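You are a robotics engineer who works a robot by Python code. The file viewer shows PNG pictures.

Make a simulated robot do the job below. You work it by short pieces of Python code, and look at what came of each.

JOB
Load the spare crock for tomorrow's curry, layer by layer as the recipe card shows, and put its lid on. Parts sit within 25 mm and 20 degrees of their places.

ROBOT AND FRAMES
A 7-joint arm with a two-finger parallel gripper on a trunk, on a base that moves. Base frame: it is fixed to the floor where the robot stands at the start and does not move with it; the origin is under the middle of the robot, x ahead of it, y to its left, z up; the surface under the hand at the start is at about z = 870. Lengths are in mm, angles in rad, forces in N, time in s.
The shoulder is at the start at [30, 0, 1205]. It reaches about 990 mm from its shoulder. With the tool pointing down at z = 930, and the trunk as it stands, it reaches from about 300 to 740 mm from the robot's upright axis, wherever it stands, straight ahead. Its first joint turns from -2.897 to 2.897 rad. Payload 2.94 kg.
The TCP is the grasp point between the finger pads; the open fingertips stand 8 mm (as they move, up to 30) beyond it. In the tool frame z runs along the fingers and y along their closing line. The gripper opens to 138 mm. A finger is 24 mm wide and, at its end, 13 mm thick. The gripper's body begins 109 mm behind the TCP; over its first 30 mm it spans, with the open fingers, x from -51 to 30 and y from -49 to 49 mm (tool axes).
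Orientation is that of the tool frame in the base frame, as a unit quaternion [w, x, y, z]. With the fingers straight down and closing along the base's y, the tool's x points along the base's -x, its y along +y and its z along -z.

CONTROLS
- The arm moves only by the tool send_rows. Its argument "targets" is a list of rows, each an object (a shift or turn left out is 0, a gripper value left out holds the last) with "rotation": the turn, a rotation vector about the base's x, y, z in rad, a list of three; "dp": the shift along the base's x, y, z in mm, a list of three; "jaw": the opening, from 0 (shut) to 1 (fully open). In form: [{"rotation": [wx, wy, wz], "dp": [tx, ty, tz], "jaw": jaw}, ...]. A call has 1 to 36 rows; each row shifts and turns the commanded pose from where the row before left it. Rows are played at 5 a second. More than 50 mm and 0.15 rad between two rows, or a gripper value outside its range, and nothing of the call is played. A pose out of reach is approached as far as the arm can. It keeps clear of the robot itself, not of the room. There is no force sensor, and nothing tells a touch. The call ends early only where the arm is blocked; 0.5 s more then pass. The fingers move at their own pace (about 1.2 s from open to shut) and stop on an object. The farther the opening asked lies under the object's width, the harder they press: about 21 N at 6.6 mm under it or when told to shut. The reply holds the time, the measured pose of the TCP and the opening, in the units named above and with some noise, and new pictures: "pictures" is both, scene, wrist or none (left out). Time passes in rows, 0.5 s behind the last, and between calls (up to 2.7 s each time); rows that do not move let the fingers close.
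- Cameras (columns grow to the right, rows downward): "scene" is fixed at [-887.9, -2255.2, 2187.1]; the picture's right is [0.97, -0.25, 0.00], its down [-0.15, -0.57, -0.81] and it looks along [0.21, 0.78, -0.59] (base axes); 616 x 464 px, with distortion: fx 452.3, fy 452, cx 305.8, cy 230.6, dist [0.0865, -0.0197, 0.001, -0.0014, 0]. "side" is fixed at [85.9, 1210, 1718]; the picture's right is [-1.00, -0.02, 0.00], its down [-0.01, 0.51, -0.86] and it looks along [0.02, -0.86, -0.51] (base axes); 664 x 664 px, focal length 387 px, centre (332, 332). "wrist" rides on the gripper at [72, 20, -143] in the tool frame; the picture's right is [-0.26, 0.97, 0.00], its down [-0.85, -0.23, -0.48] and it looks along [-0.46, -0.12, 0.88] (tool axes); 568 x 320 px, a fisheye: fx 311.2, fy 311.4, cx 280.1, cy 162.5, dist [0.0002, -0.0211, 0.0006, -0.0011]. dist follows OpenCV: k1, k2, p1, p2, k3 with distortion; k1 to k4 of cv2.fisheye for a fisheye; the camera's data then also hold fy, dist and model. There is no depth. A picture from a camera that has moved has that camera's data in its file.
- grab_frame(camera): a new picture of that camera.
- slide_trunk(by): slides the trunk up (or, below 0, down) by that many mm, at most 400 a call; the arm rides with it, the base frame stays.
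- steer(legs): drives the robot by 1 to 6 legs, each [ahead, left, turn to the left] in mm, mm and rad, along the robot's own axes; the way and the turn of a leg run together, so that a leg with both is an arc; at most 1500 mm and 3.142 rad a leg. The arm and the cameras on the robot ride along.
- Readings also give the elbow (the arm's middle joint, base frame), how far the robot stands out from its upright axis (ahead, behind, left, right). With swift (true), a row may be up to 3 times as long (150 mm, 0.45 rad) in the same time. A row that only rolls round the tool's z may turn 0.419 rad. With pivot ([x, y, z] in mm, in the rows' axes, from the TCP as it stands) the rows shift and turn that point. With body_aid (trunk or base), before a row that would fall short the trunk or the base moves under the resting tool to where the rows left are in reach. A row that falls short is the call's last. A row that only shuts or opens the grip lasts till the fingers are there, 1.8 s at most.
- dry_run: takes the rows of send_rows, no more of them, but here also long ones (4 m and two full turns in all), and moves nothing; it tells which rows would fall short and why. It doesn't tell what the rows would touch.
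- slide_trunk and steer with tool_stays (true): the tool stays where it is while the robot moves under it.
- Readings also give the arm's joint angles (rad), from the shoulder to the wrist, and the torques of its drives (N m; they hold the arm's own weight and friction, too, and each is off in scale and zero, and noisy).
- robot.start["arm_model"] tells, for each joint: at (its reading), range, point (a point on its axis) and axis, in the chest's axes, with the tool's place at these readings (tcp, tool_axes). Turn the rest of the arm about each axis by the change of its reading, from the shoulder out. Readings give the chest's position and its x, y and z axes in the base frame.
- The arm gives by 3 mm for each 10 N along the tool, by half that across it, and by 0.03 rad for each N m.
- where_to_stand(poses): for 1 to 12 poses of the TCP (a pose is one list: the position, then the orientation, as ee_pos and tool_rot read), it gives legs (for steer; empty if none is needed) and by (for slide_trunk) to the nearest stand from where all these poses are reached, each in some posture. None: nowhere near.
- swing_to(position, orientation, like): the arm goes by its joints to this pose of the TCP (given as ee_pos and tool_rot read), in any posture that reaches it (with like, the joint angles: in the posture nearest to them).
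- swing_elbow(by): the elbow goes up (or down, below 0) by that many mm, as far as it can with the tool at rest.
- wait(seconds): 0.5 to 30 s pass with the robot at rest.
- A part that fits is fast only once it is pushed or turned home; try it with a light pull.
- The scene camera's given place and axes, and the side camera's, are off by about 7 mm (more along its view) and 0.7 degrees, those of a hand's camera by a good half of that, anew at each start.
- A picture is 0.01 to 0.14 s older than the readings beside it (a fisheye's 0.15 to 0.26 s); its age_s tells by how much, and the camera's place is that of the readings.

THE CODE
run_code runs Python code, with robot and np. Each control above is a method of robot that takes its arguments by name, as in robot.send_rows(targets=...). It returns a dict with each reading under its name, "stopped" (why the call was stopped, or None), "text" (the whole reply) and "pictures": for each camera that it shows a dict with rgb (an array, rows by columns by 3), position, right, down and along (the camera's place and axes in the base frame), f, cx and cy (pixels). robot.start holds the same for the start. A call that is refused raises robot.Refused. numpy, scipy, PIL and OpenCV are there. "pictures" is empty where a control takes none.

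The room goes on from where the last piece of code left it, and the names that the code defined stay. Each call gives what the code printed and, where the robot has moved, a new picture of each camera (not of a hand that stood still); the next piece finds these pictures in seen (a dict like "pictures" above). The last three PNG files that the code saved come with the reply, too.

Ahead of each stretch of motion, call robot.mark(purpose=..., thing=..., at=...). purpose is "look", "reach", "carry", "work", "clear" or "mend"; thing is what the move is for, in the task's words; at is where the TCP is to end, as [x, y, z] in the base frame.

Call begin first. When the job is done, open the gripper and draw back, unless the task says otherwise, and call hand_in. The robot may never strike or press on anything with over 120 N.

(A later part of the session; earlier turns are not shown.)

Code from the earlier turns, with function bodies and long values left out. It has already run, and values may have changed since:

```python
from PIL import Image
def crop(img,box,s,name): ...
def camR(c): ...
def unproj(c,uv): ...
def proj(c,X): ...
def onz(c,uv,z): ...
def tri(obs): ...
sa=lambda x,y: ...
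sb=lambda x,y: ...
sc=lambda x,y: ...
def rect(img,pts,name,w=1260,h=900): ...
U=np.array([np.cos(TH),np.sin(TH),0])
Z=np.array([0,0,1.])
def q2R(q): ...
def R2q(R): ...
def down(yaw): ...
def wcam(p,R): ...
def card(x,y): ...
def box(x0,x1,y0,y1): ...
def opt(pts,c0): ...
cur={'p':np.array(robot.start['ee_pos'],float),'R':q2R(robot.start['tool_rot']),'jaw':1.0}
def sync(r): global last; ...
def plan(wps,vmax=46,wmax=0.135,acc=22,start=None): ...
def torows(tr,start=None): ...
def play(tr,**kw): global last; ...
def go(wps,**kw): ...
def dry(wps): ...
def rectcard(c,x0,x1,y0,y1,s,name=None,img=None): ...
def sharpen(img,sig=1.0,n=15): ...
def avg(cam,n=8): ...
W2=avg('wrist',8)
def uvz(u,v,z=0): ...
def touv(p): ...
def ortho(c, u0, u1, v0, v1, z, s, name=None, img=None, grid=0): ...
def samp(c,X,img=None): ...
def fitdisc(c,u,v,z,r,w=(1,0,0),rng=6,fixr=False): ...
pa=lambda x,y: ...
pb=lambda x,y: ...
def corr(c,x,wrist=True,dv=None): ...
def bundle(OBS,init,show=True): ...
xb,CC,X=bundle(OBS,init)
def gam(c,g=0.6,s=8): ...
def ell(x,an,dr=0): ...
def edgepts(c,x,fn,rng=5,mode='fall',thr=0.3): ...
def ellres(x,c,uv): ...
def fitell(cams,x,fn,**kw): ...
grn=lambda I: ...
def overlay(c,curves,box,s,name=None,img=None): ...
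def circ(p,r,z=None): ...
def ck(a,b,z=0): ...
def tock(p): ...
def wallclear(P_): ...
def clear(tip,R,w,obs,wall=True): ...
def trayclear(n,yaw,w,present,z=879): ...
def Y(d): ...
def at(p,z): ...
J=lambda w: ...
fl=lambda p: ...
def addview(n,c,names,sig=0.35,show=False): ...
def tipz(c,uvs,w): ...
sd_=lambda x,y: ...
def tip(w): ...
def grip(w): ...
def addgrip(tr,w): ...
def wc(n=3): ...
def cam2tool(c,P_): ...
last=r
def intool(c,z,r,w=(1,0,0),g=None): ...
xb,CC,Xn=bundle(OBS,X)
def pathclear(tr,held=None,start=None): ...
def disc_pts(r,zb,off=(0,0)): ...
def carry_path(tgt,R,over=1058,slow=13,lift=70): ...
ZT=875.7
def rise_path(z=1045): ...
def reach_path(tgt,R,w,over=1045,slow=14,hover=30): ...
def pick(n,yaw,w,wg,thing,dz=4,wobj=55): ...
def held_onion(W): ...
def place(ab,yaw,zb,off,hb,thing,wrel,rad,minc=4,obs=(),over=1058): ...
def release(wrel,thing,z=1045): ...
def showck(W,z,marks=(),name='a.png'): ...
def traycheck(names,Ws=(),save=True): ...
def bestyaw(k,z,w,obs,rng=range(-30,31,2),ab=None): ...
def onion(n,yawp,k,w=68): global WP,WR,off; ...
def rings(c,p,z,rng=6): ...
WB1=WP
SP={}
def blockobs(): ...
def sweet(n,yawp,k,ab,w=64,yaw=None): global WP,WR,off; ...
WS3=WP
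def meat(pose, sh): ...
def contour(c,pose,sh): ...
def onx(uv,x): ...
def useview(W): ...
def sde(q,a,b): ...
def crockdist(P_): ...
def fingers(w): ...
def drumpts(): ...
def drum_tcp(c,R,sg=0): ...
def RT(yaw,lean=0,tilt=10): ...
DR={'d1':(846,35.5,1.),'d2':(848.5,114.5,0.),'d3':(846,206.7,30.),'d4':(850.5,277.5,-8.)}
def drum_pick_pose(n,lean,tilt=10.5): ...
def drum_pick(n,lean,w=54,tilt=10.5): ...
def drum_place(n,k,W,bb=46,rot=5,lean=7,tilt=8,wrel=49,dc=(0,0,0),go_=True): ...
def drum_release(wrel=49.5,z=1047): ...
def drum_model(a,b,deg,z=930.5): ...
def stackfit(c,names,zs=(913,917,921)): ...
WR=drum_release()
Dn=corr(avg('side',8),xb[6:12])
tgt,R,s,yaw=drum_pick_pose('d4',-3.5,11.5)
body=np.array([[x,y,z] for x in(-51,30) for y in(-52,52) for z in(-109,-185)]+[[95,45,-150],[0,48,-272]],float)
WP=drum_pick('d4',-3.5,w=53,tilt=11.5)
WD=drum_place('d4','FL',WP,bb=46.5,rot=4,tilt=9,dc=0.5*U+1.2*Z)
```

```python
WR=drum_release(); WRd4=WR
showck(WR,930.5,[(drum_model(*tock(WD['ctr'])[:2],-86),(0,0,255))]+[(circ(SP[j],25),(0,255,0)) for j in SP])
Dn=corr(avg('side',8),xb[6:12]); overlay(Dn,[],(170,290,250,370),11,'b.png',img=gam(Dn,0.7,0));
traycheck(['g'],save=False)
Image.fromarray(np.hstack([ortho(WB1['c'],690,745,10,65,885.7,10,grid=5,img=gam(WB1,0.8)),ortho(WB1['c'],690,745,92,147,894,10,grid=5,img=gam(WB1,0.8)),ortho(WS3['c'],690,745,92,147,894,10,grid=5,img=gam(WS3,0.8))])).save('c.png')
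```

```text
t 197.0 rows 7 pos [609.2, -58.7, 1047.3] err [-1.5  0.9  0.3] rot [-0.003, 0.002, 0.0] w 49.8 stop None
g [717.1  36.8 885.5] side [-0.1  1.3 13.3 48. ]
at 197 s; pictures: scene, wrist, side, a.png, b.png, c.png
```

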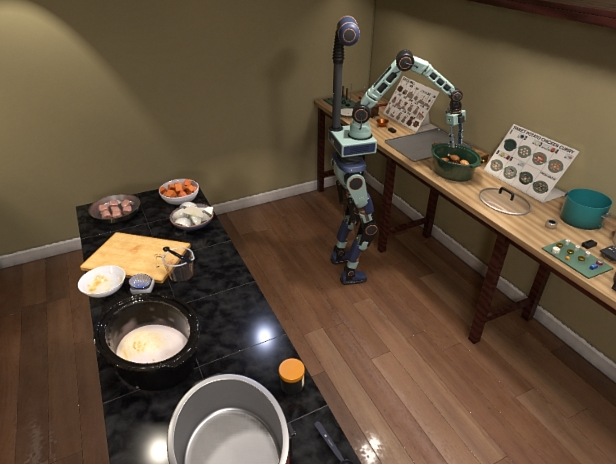

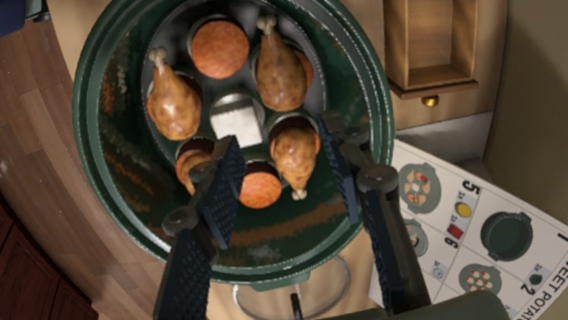

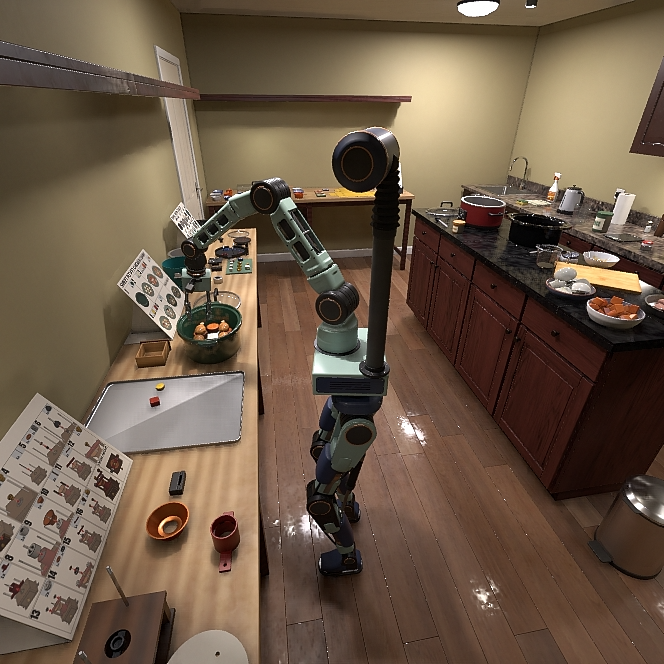

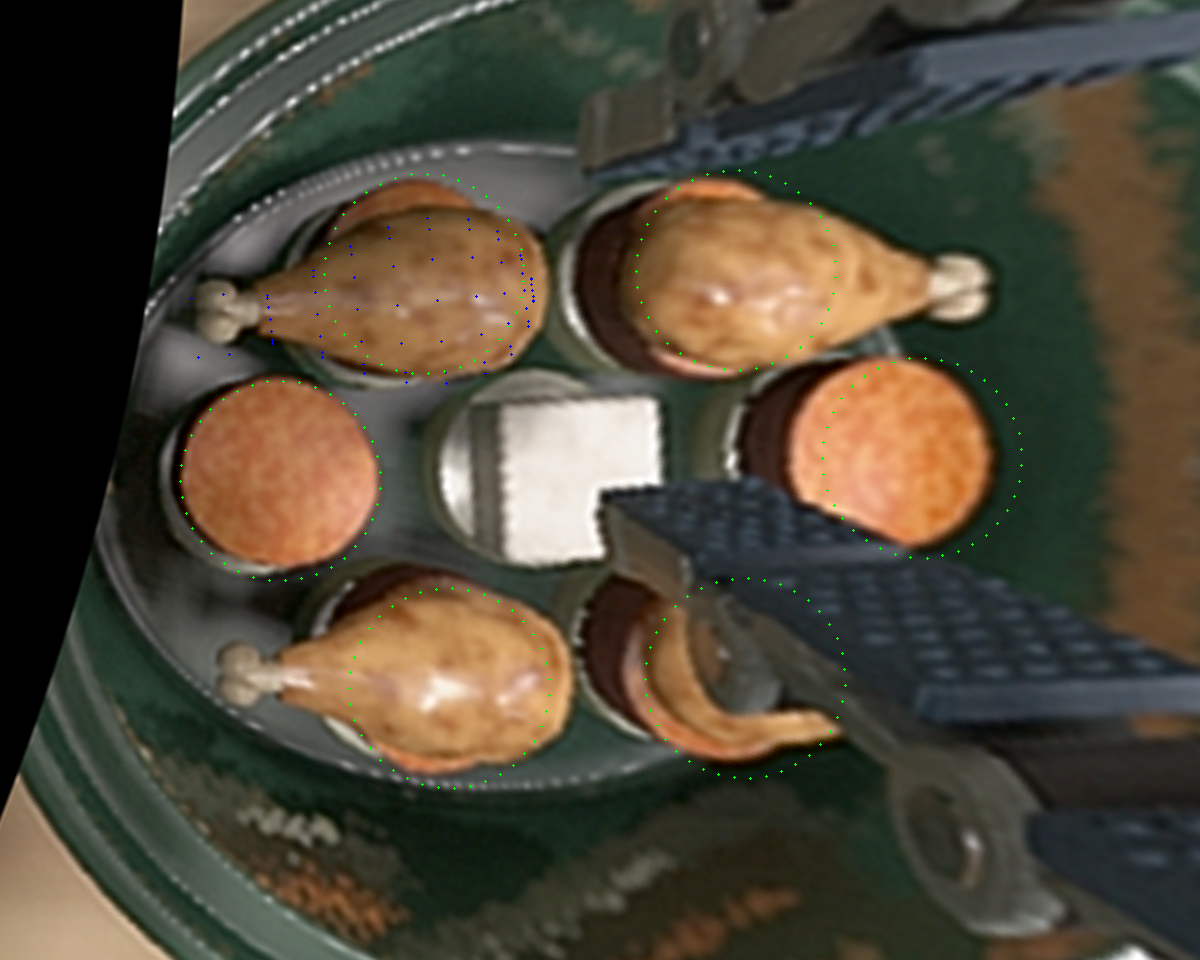

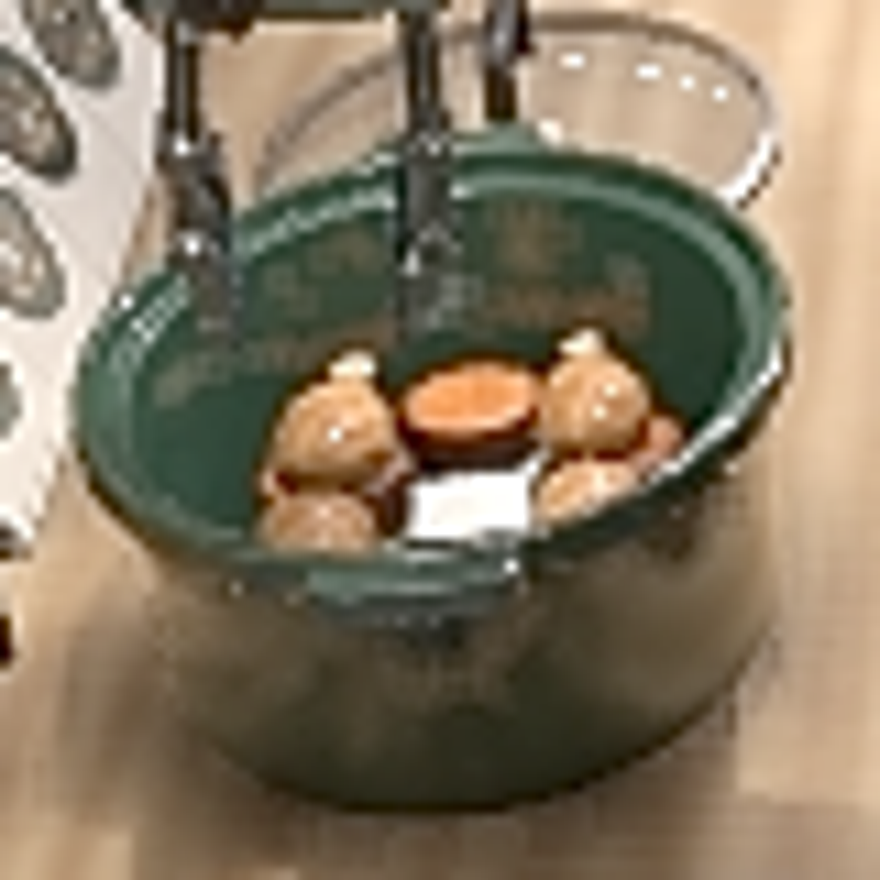

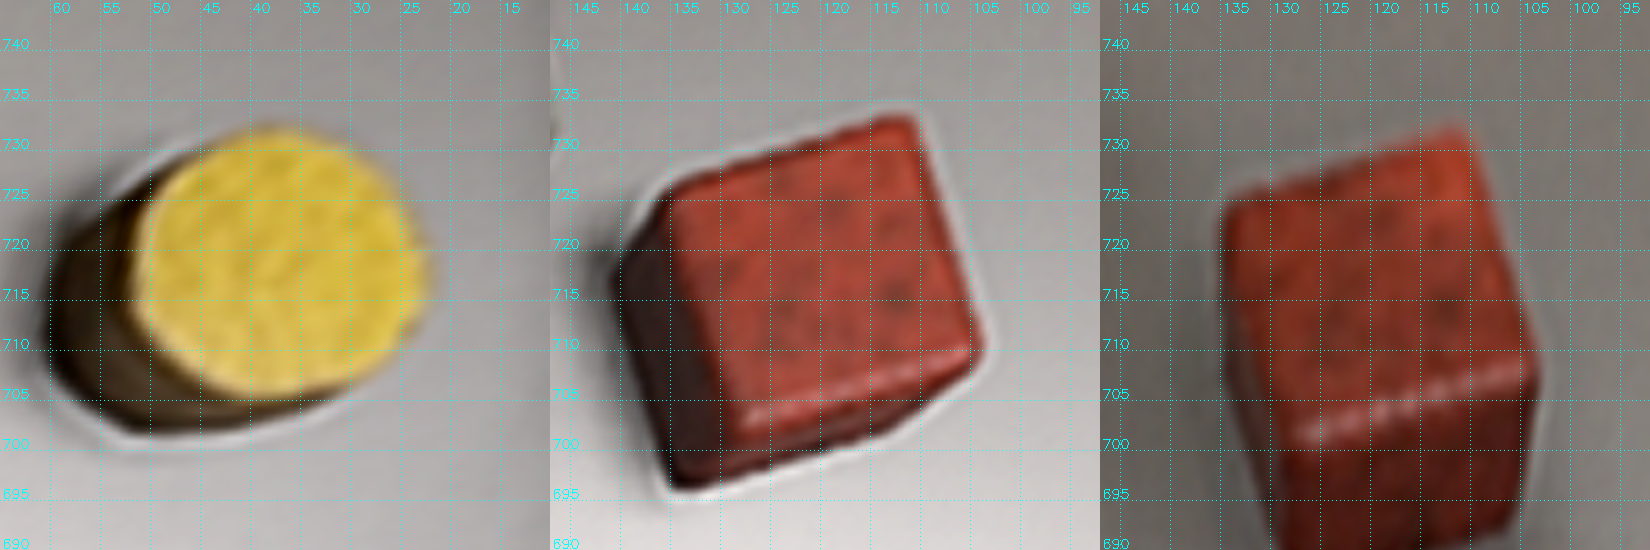

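```python
X['g']=uvz(717.8,37,885.7); X['r']=uvz(716.8,119,894)
ON={'g','r'}
WP=pick('g',-5,43,21,'yellow disc',dz=2.2,wobj=28)
q=touv(cur['p']); f=fitdisc(WP['c'],q[0],q[1],885.7,14,w=(1,0,-1),rng=5); off=cam2tool(WP['c'],uvz(f[0],f[1],885.7)); print(off,np.array(f))
overlay(WP['c'],[],(200,70,380,220),6,'a.png',img=gam(WP,0.8));
```

```text
clear (25.7, 5) tray 8.0
t 201.7 rows 17 pos [697.1, 176.3, 908.1] err [-0.1  1.6  0.3] rot [-0.0, 0.002, -0.005] w 29.2 stop None
[ 0.7 -0.1 23.8] [716.4  37.4  14.   56. ]
at 202 s; pictures: scene, wrist, side, a.png
```

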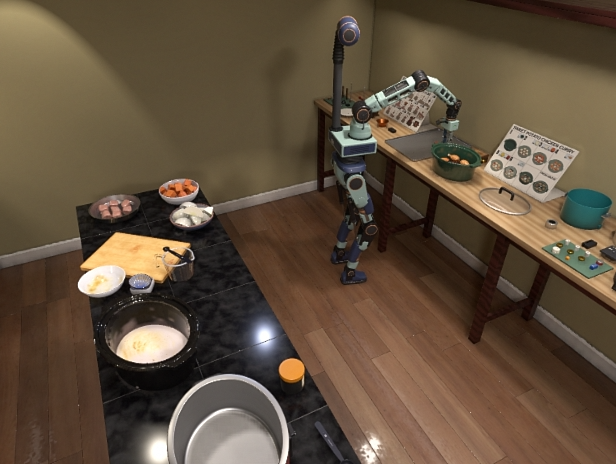

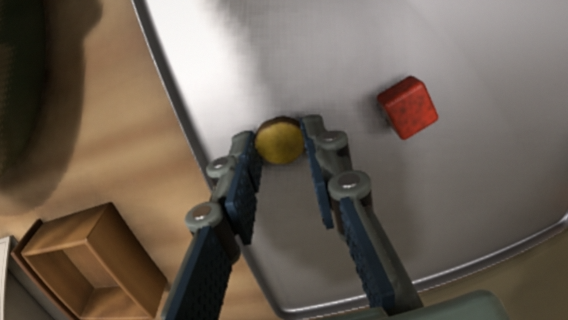

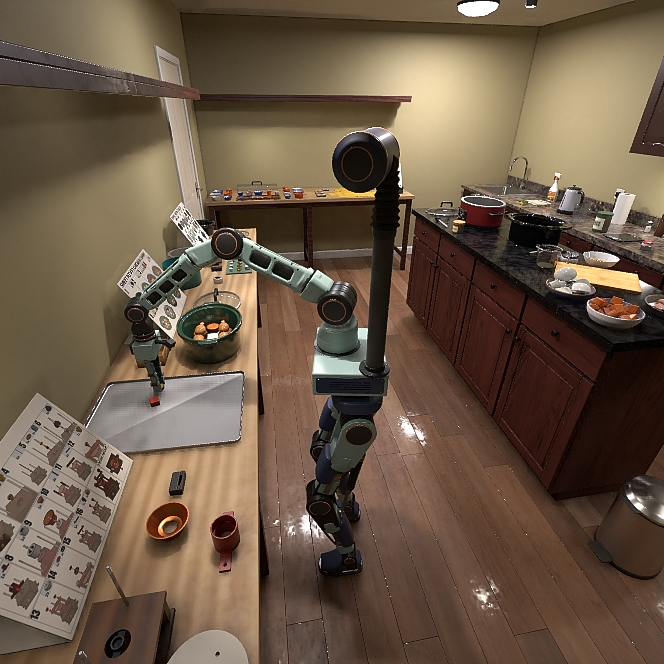

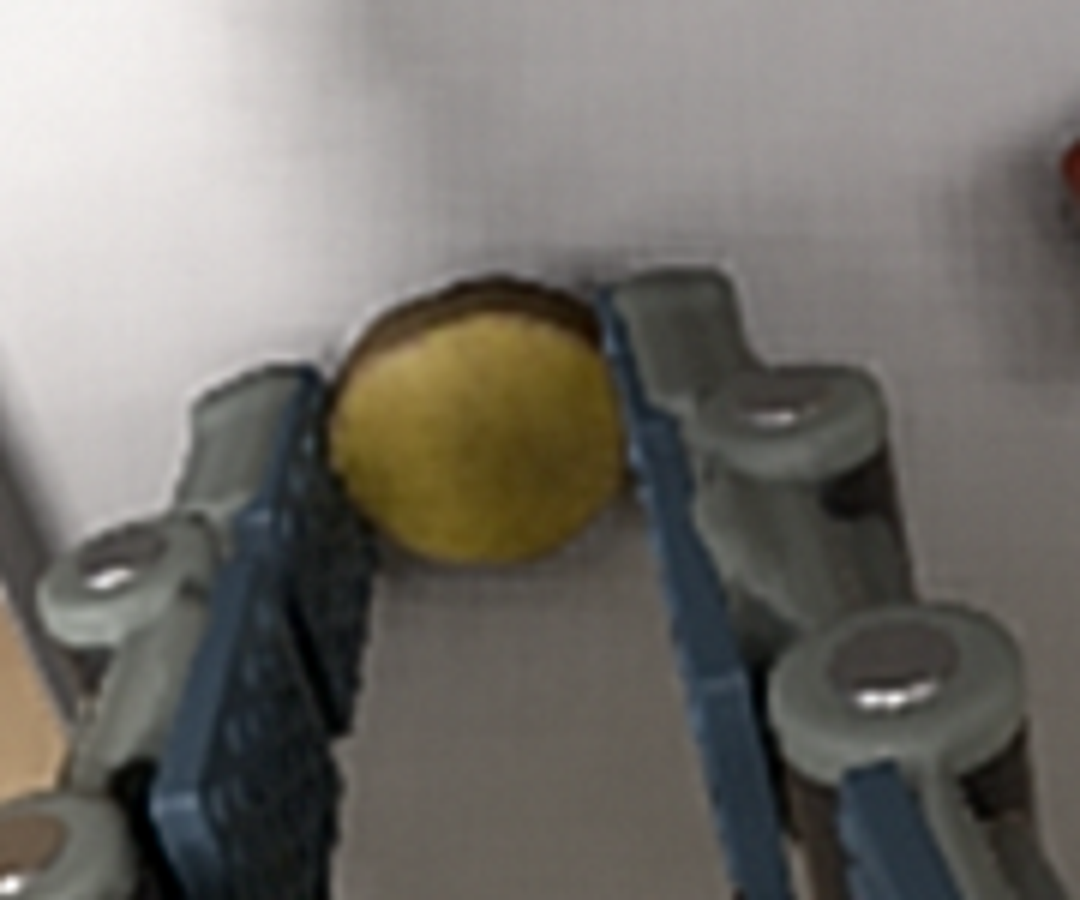

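```python
WG=WP
hb=(off[2]+10+cur['p'][2]-ZT)/2; print(hb)
place(np.array([-80.5,1.]),0,917,[off[0],0],hb-0.8,'yellow disc',35.5,14.6,minc=3.5)
WR=release(35.5,'yellow disc',z=1047); WRg=WR
showck(WR,927,[(circ(ck(-80.5,1),14),(0,0,255))]+[(circ(SP[j],25),(0,255,0)) for j in SP])
ortho(WG['c'],690,745,92,147,894,10,'c.png',grid=5,img=gam(WG,0.8));
```

```text
32.97459115132392
clear (11.0, 15) (30.0, 7) fingers 8.9
t 205.2 rows 16 pos [612.4, -182.8, 954.2] err [-0.2  1.1  4.6] rot [-0.006, -0.003, -0.008] w 29.2 stop None
t 207.2 rows 6 pos [611.4, -174.3, 1045.3] err [ 1.3  0.3 -1.7] rot [-0.002, -0.004, 0.001] w 34.5 stop None
at 207 s; pictures: scene, wrist, side, a.png, c.png
```

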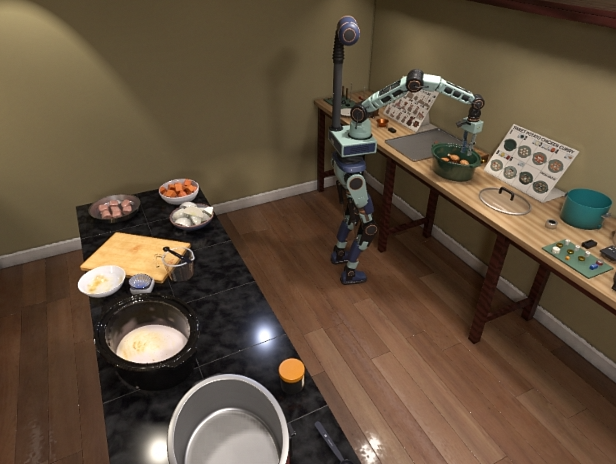

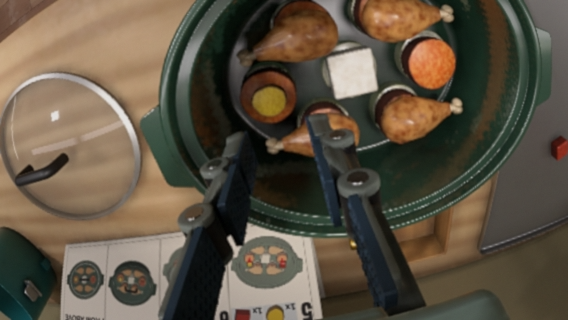

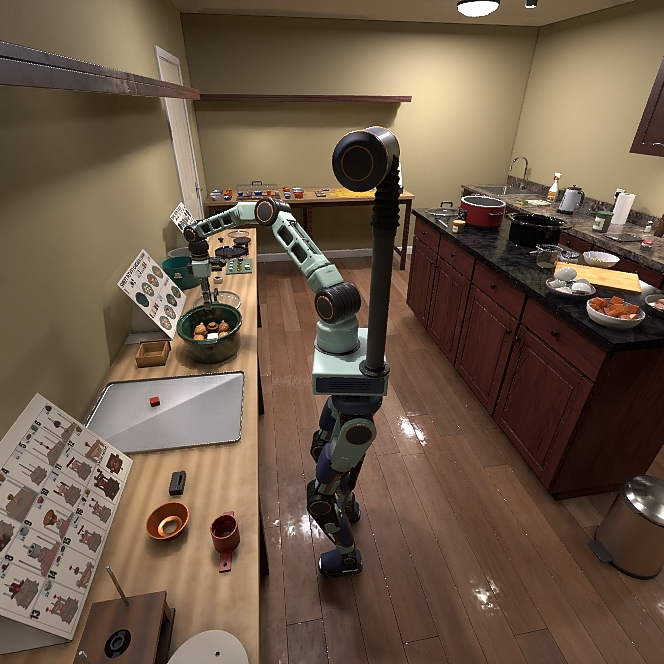

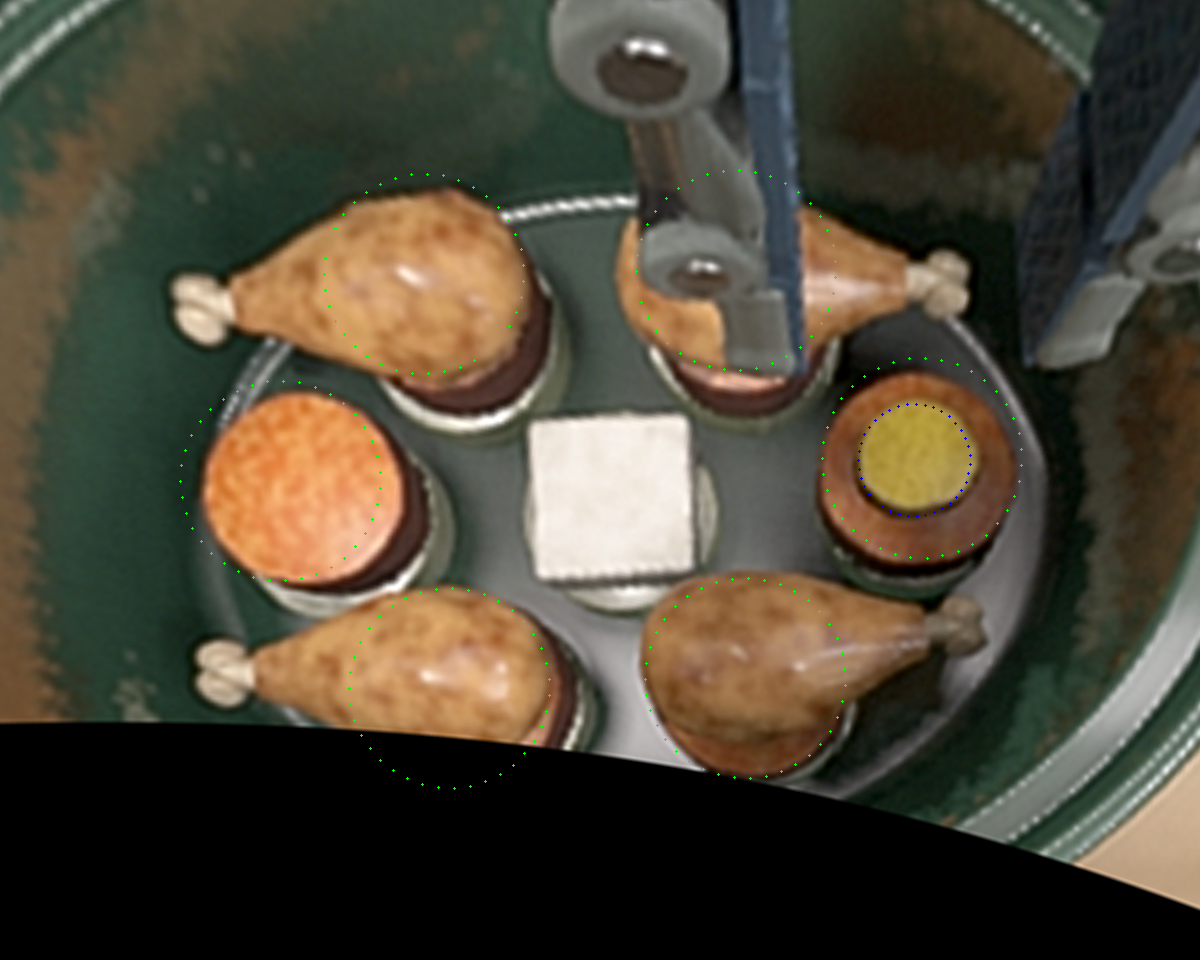

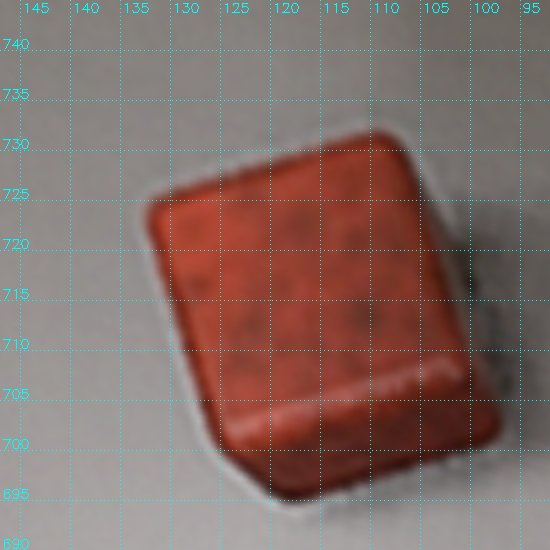

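```python
X['r']=uvz(716.5,117.8,893)
WP=pick('r',15,41,18.5,'red cube',dz=3.5,wobj=25.5)
ortho(WP['c'],690,745,92,147,893,10,'a.png',grid=5,img=gam(WP,0.7)); print(touv(last['ee_pos']))
```

```text
clear (26.4, 6) tray 88.2
t 211.3 rows 16 pos [682.6, 255.5, 907.8] err [ 2.3  1.8 -1.4] rot [0.003, -0.003, 0.001] w 28.0 stop None
[719.1 119.1 907.8]
at 211 s; pictures: scene, wrist, side, a.png
```

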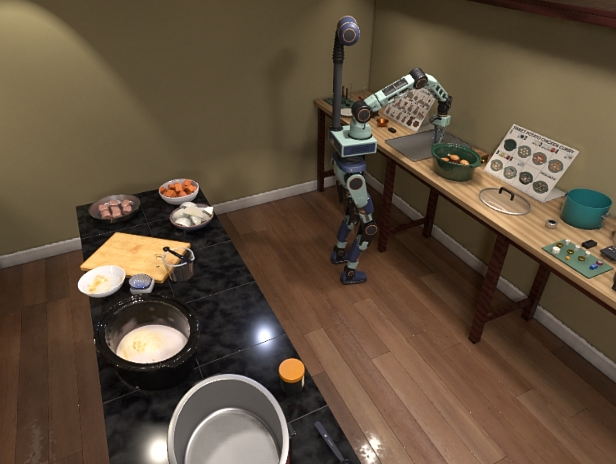

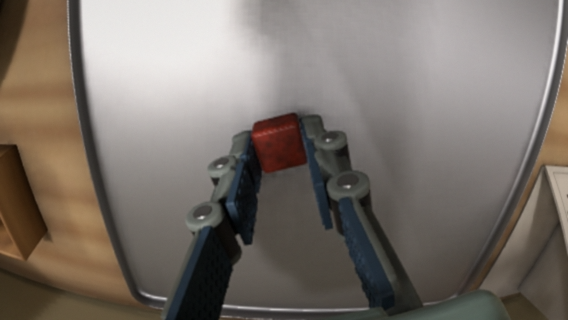

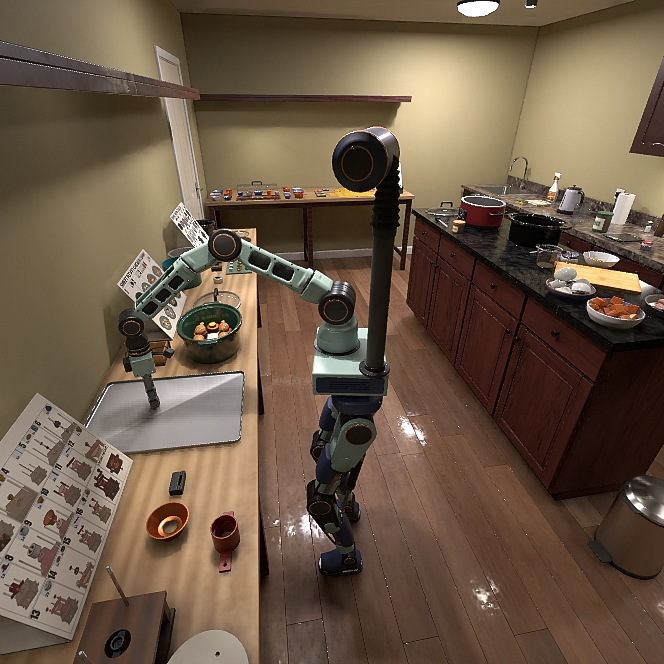

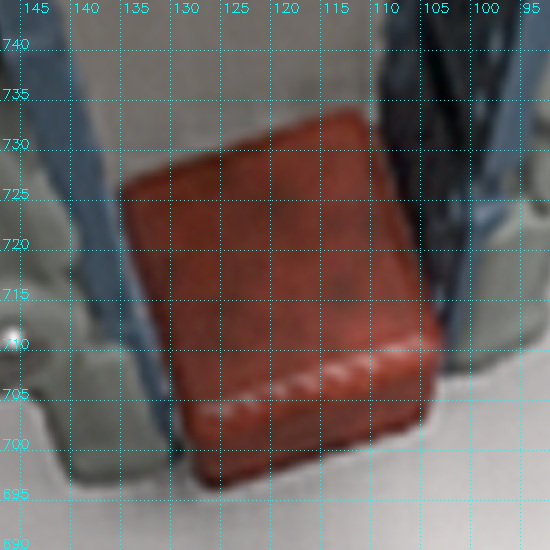

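```python
off=cam2tool(WP['c'],uvz(718.6,119,893)); print(off)
hb=cur['p'][2]-ZT-1.2
place(np.array([78.,1.5]),0,917,[off[0],0],hb,'red cube',35,18,minc=4)
WR=release(35,'red cube',z=1050); WRr=WR
showck(WR,934,[(np.array([ck(78+a,1.5+b) for a in(-13,0,13) for b in(-13,0,13)]),(0,0,255))]+[(circ(SP[j],25),(0,255,0)) for j in SP])
```

```text
[ 0.  -0.5 16.4]
clear (18.7, 13) (33.9, 6) fingers 11.6
t 214.4 rows 14 pos [575.3, -28.3, 953.1] err [-0.   1.6  3.4] rot [-0.004, -0.002, 0.001] w 28.0 stop None
t 216.4 rows 6 pos [574.6, -28.8, 1051.2] err [-0.6  1.1  1.2] rot [-0.004, -0.002, 0.001] w 35.3 stop None
at 216 s; pictures: scene, wrist, side, a.png
```

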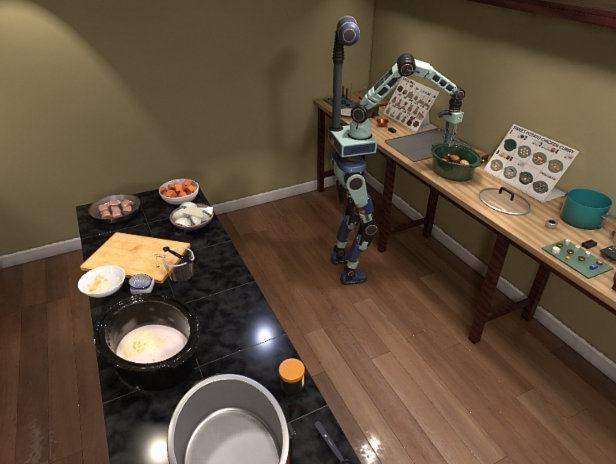

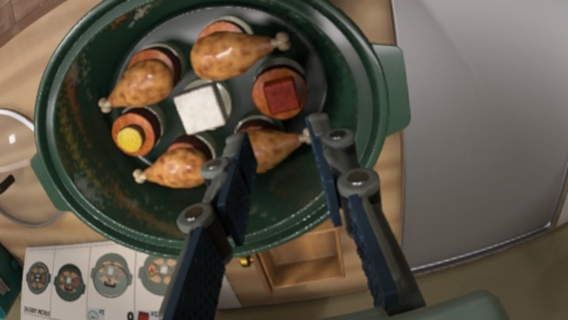

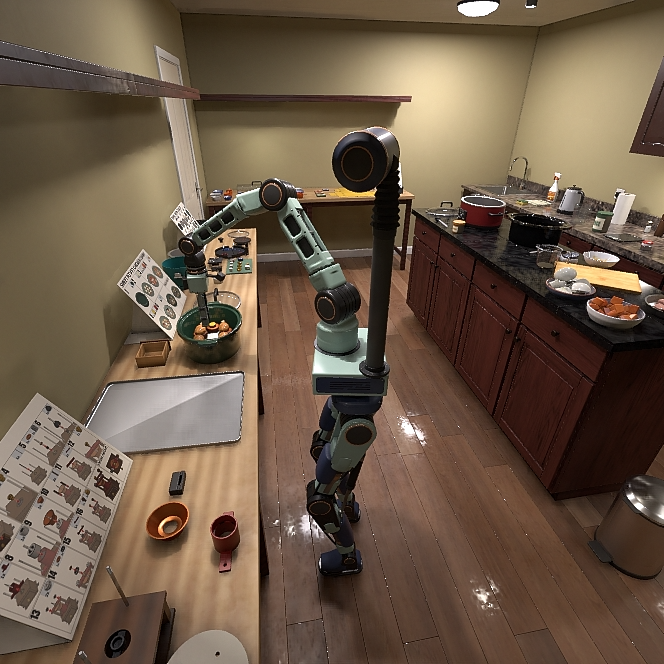

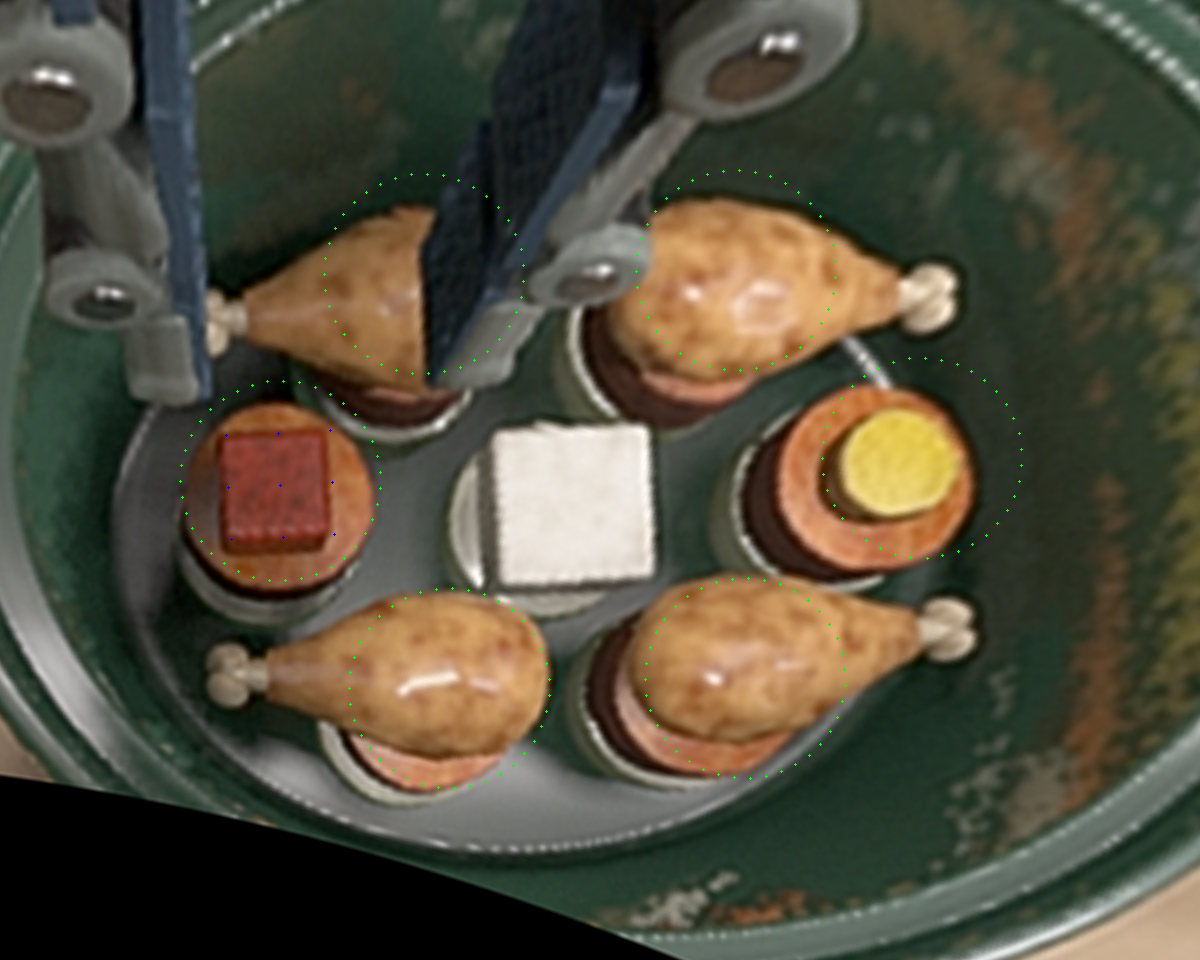

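```python
Dn=corr(avg('side',8),xb[6:12])
vs=[CC['W2'],WRg['c'],CC['W1'],Dn]
ims=[ortho(c,430,700,-800,-450,878,2.2,grid=20,img=gam(c,0.8,8 if 'model' in c else 0)) for c in vs]
Image.fromarray(np.vstack([np.hstack(ims[:2]),np.hstack(ims[2:])])).save('a.png')
a=overlay(CC['W2'],[],(20,95,140,215),6.5,img=gam(W2,0.8)); b=overlay(WRg['c'],[],(0,100,120,220),6.5,img=gam(WRg,0.8))
Image.fromarray(np.hstack([a,b])).save('b.png')
Sn=avg('scene',8); overlay(Sn,[],(470,178,540,222),20,'c.png',img=gam(Sn,0.8,0));
```

```text
at 216 s; pictures: a.png, b.png, c.png
```

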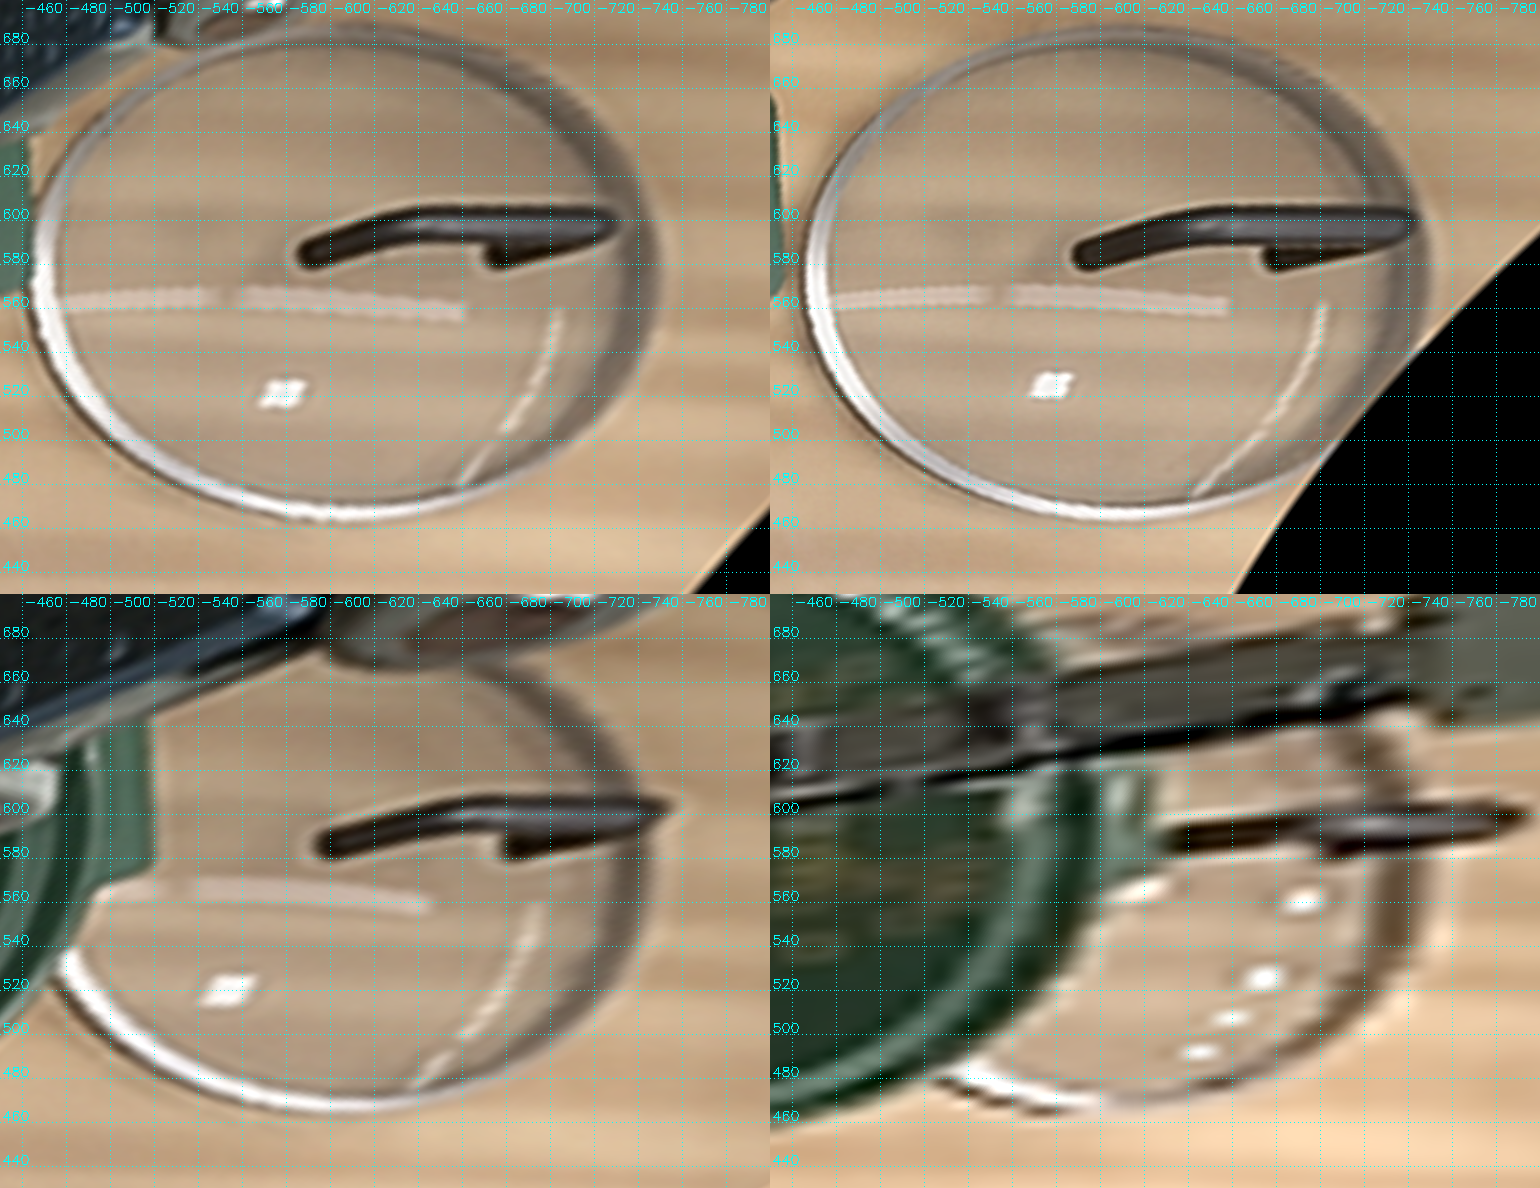

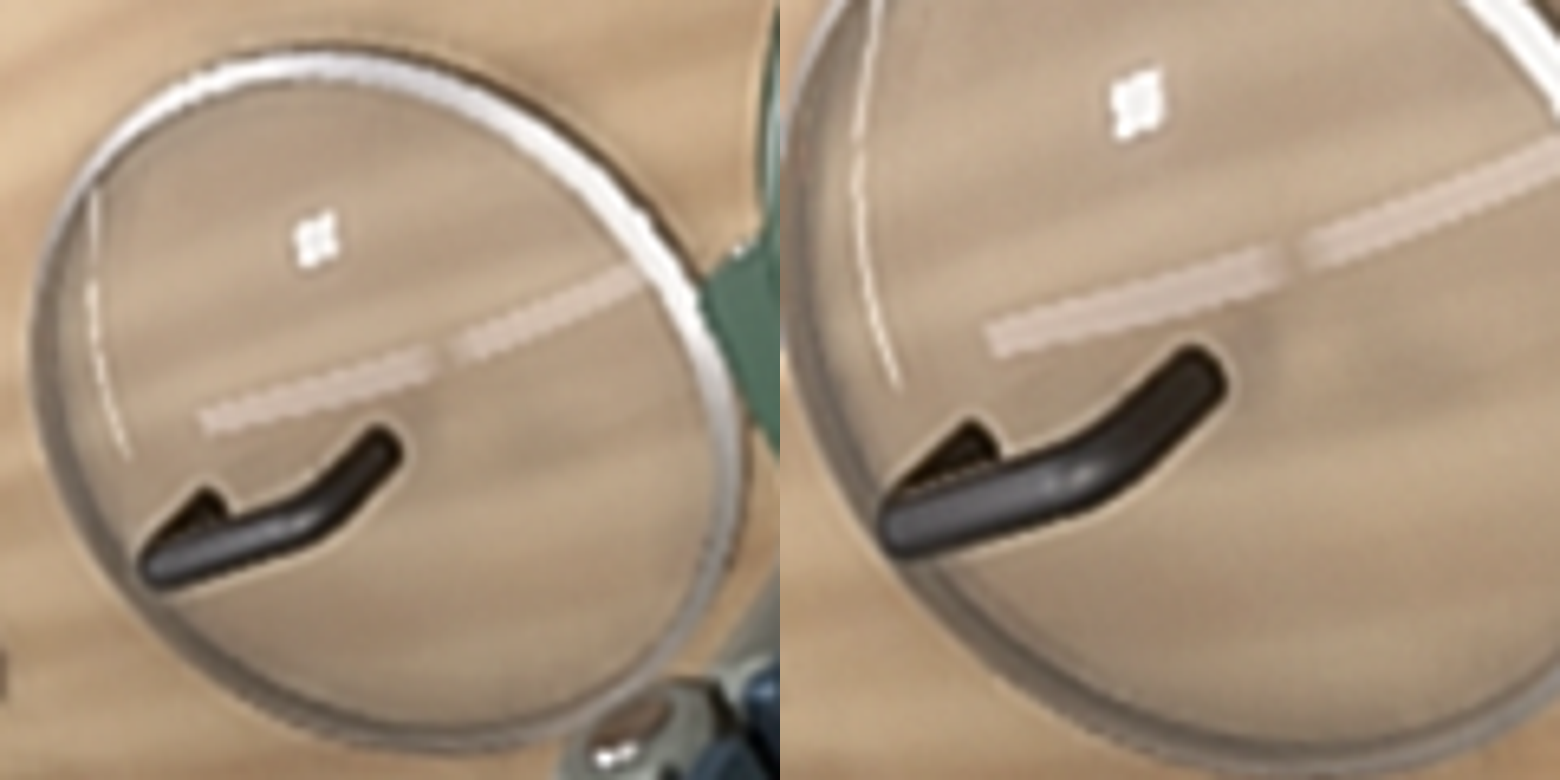

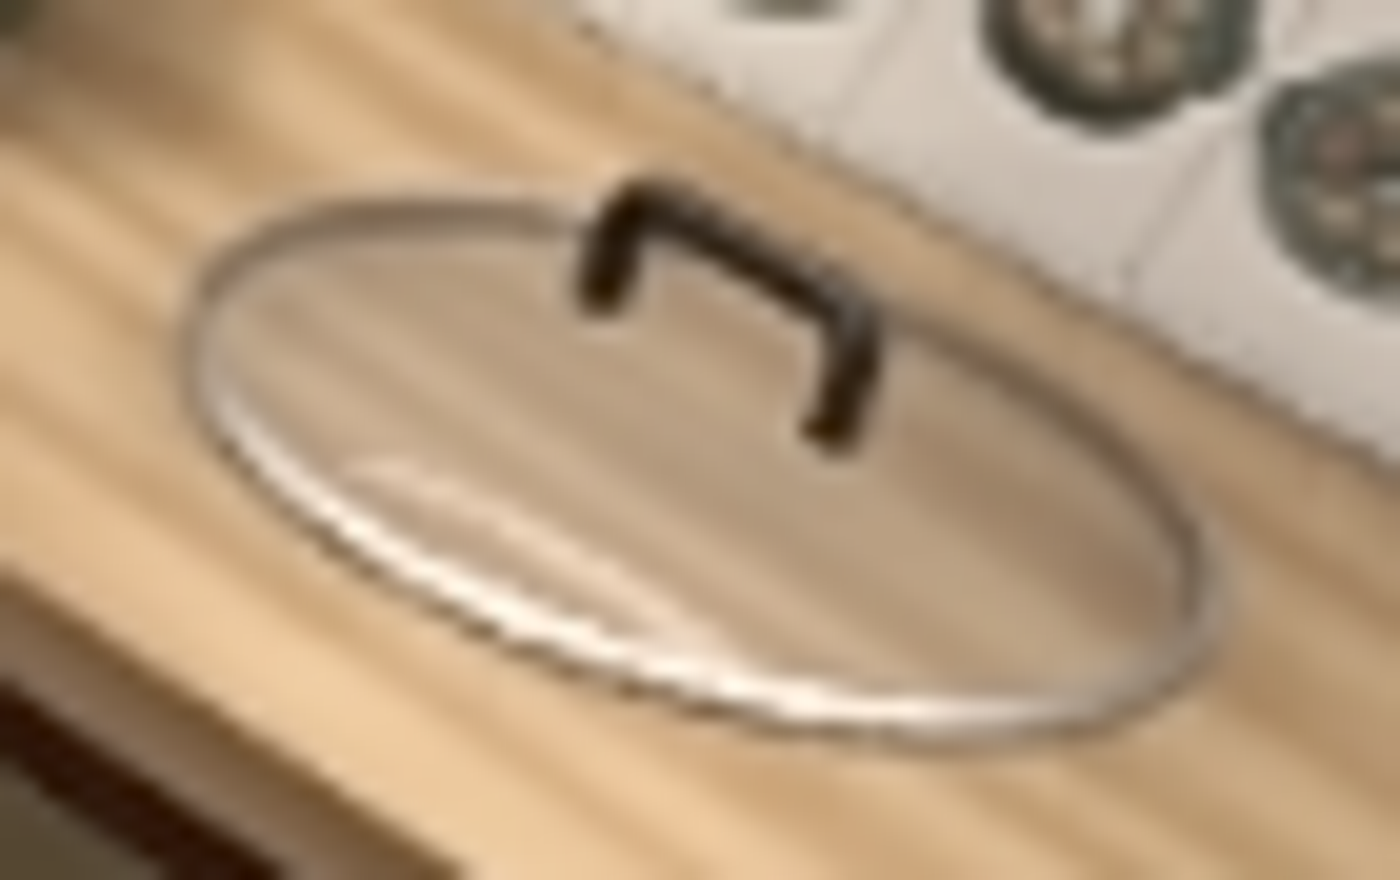

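```python
robot.mark(purpose='reach',thing='lid',at=fl(uvz(576,-607,951)))
b=np.array(last['robot x, y, heading']); g=uvz(80,-290)
before=np.array(last['ee_pos'])-cur['p']; jw=cur['jaw']
r=robot.steer(legs=[[float(g[0]-b[0]),float(g[1]-b[1]),0]]); print(r['text']); sync(r); cur['p']=cur['p']-before/2
print(touv(np.r_[r['robot x, y, heading'][:2],0]),touv(cur['p']),before)
WL1=avg('wrist',6); WL1['c']=corr(WL1,xb[:6])
ortho(WL1['c'],430,700,-790,-430,878,4,'a.png',grid=20,img=gam(WL1,0.8));
Dn=corr(avg('side',8),xb[6:12]); Dl=Dn
```

```text
clock: 220.8
ee_pos: [657.0, -446.2, 1051.0]
tool_rot: [0.0, -0.126, 0.992, -0.002]
grip_width: 35.3
joint angles: [0.709, 0.588, 0.473, 1.642, -0.309, 0.984, -0.37]
joint torques: [0.31, -17.09, 2.16, -5.53, -0.07, -0.09, 0.0]
elbow: [347.9, -400.4, 1487.5]
trunk travel left (down, up): [-426.0, 28.0]
robot x, y, heading: [135.7, -264.0, 0.014]
stands out: [570.0, 283.0, 283.0, 283.0]
chest position: [137.2, -267.2, 1205.5]
chest axes: [[0.9999, 0.0131, 0.0002], [-0.0131, 0.9999, -0.0001], [-0.0002, 0.0001, 1.0]]
[  82.3 -285.2    0. ] [ 558.8 -565.1 1050.4] [-0.6  1.1  1.2]
at 221 s; pictures: scene, wrist, side, a.png
```

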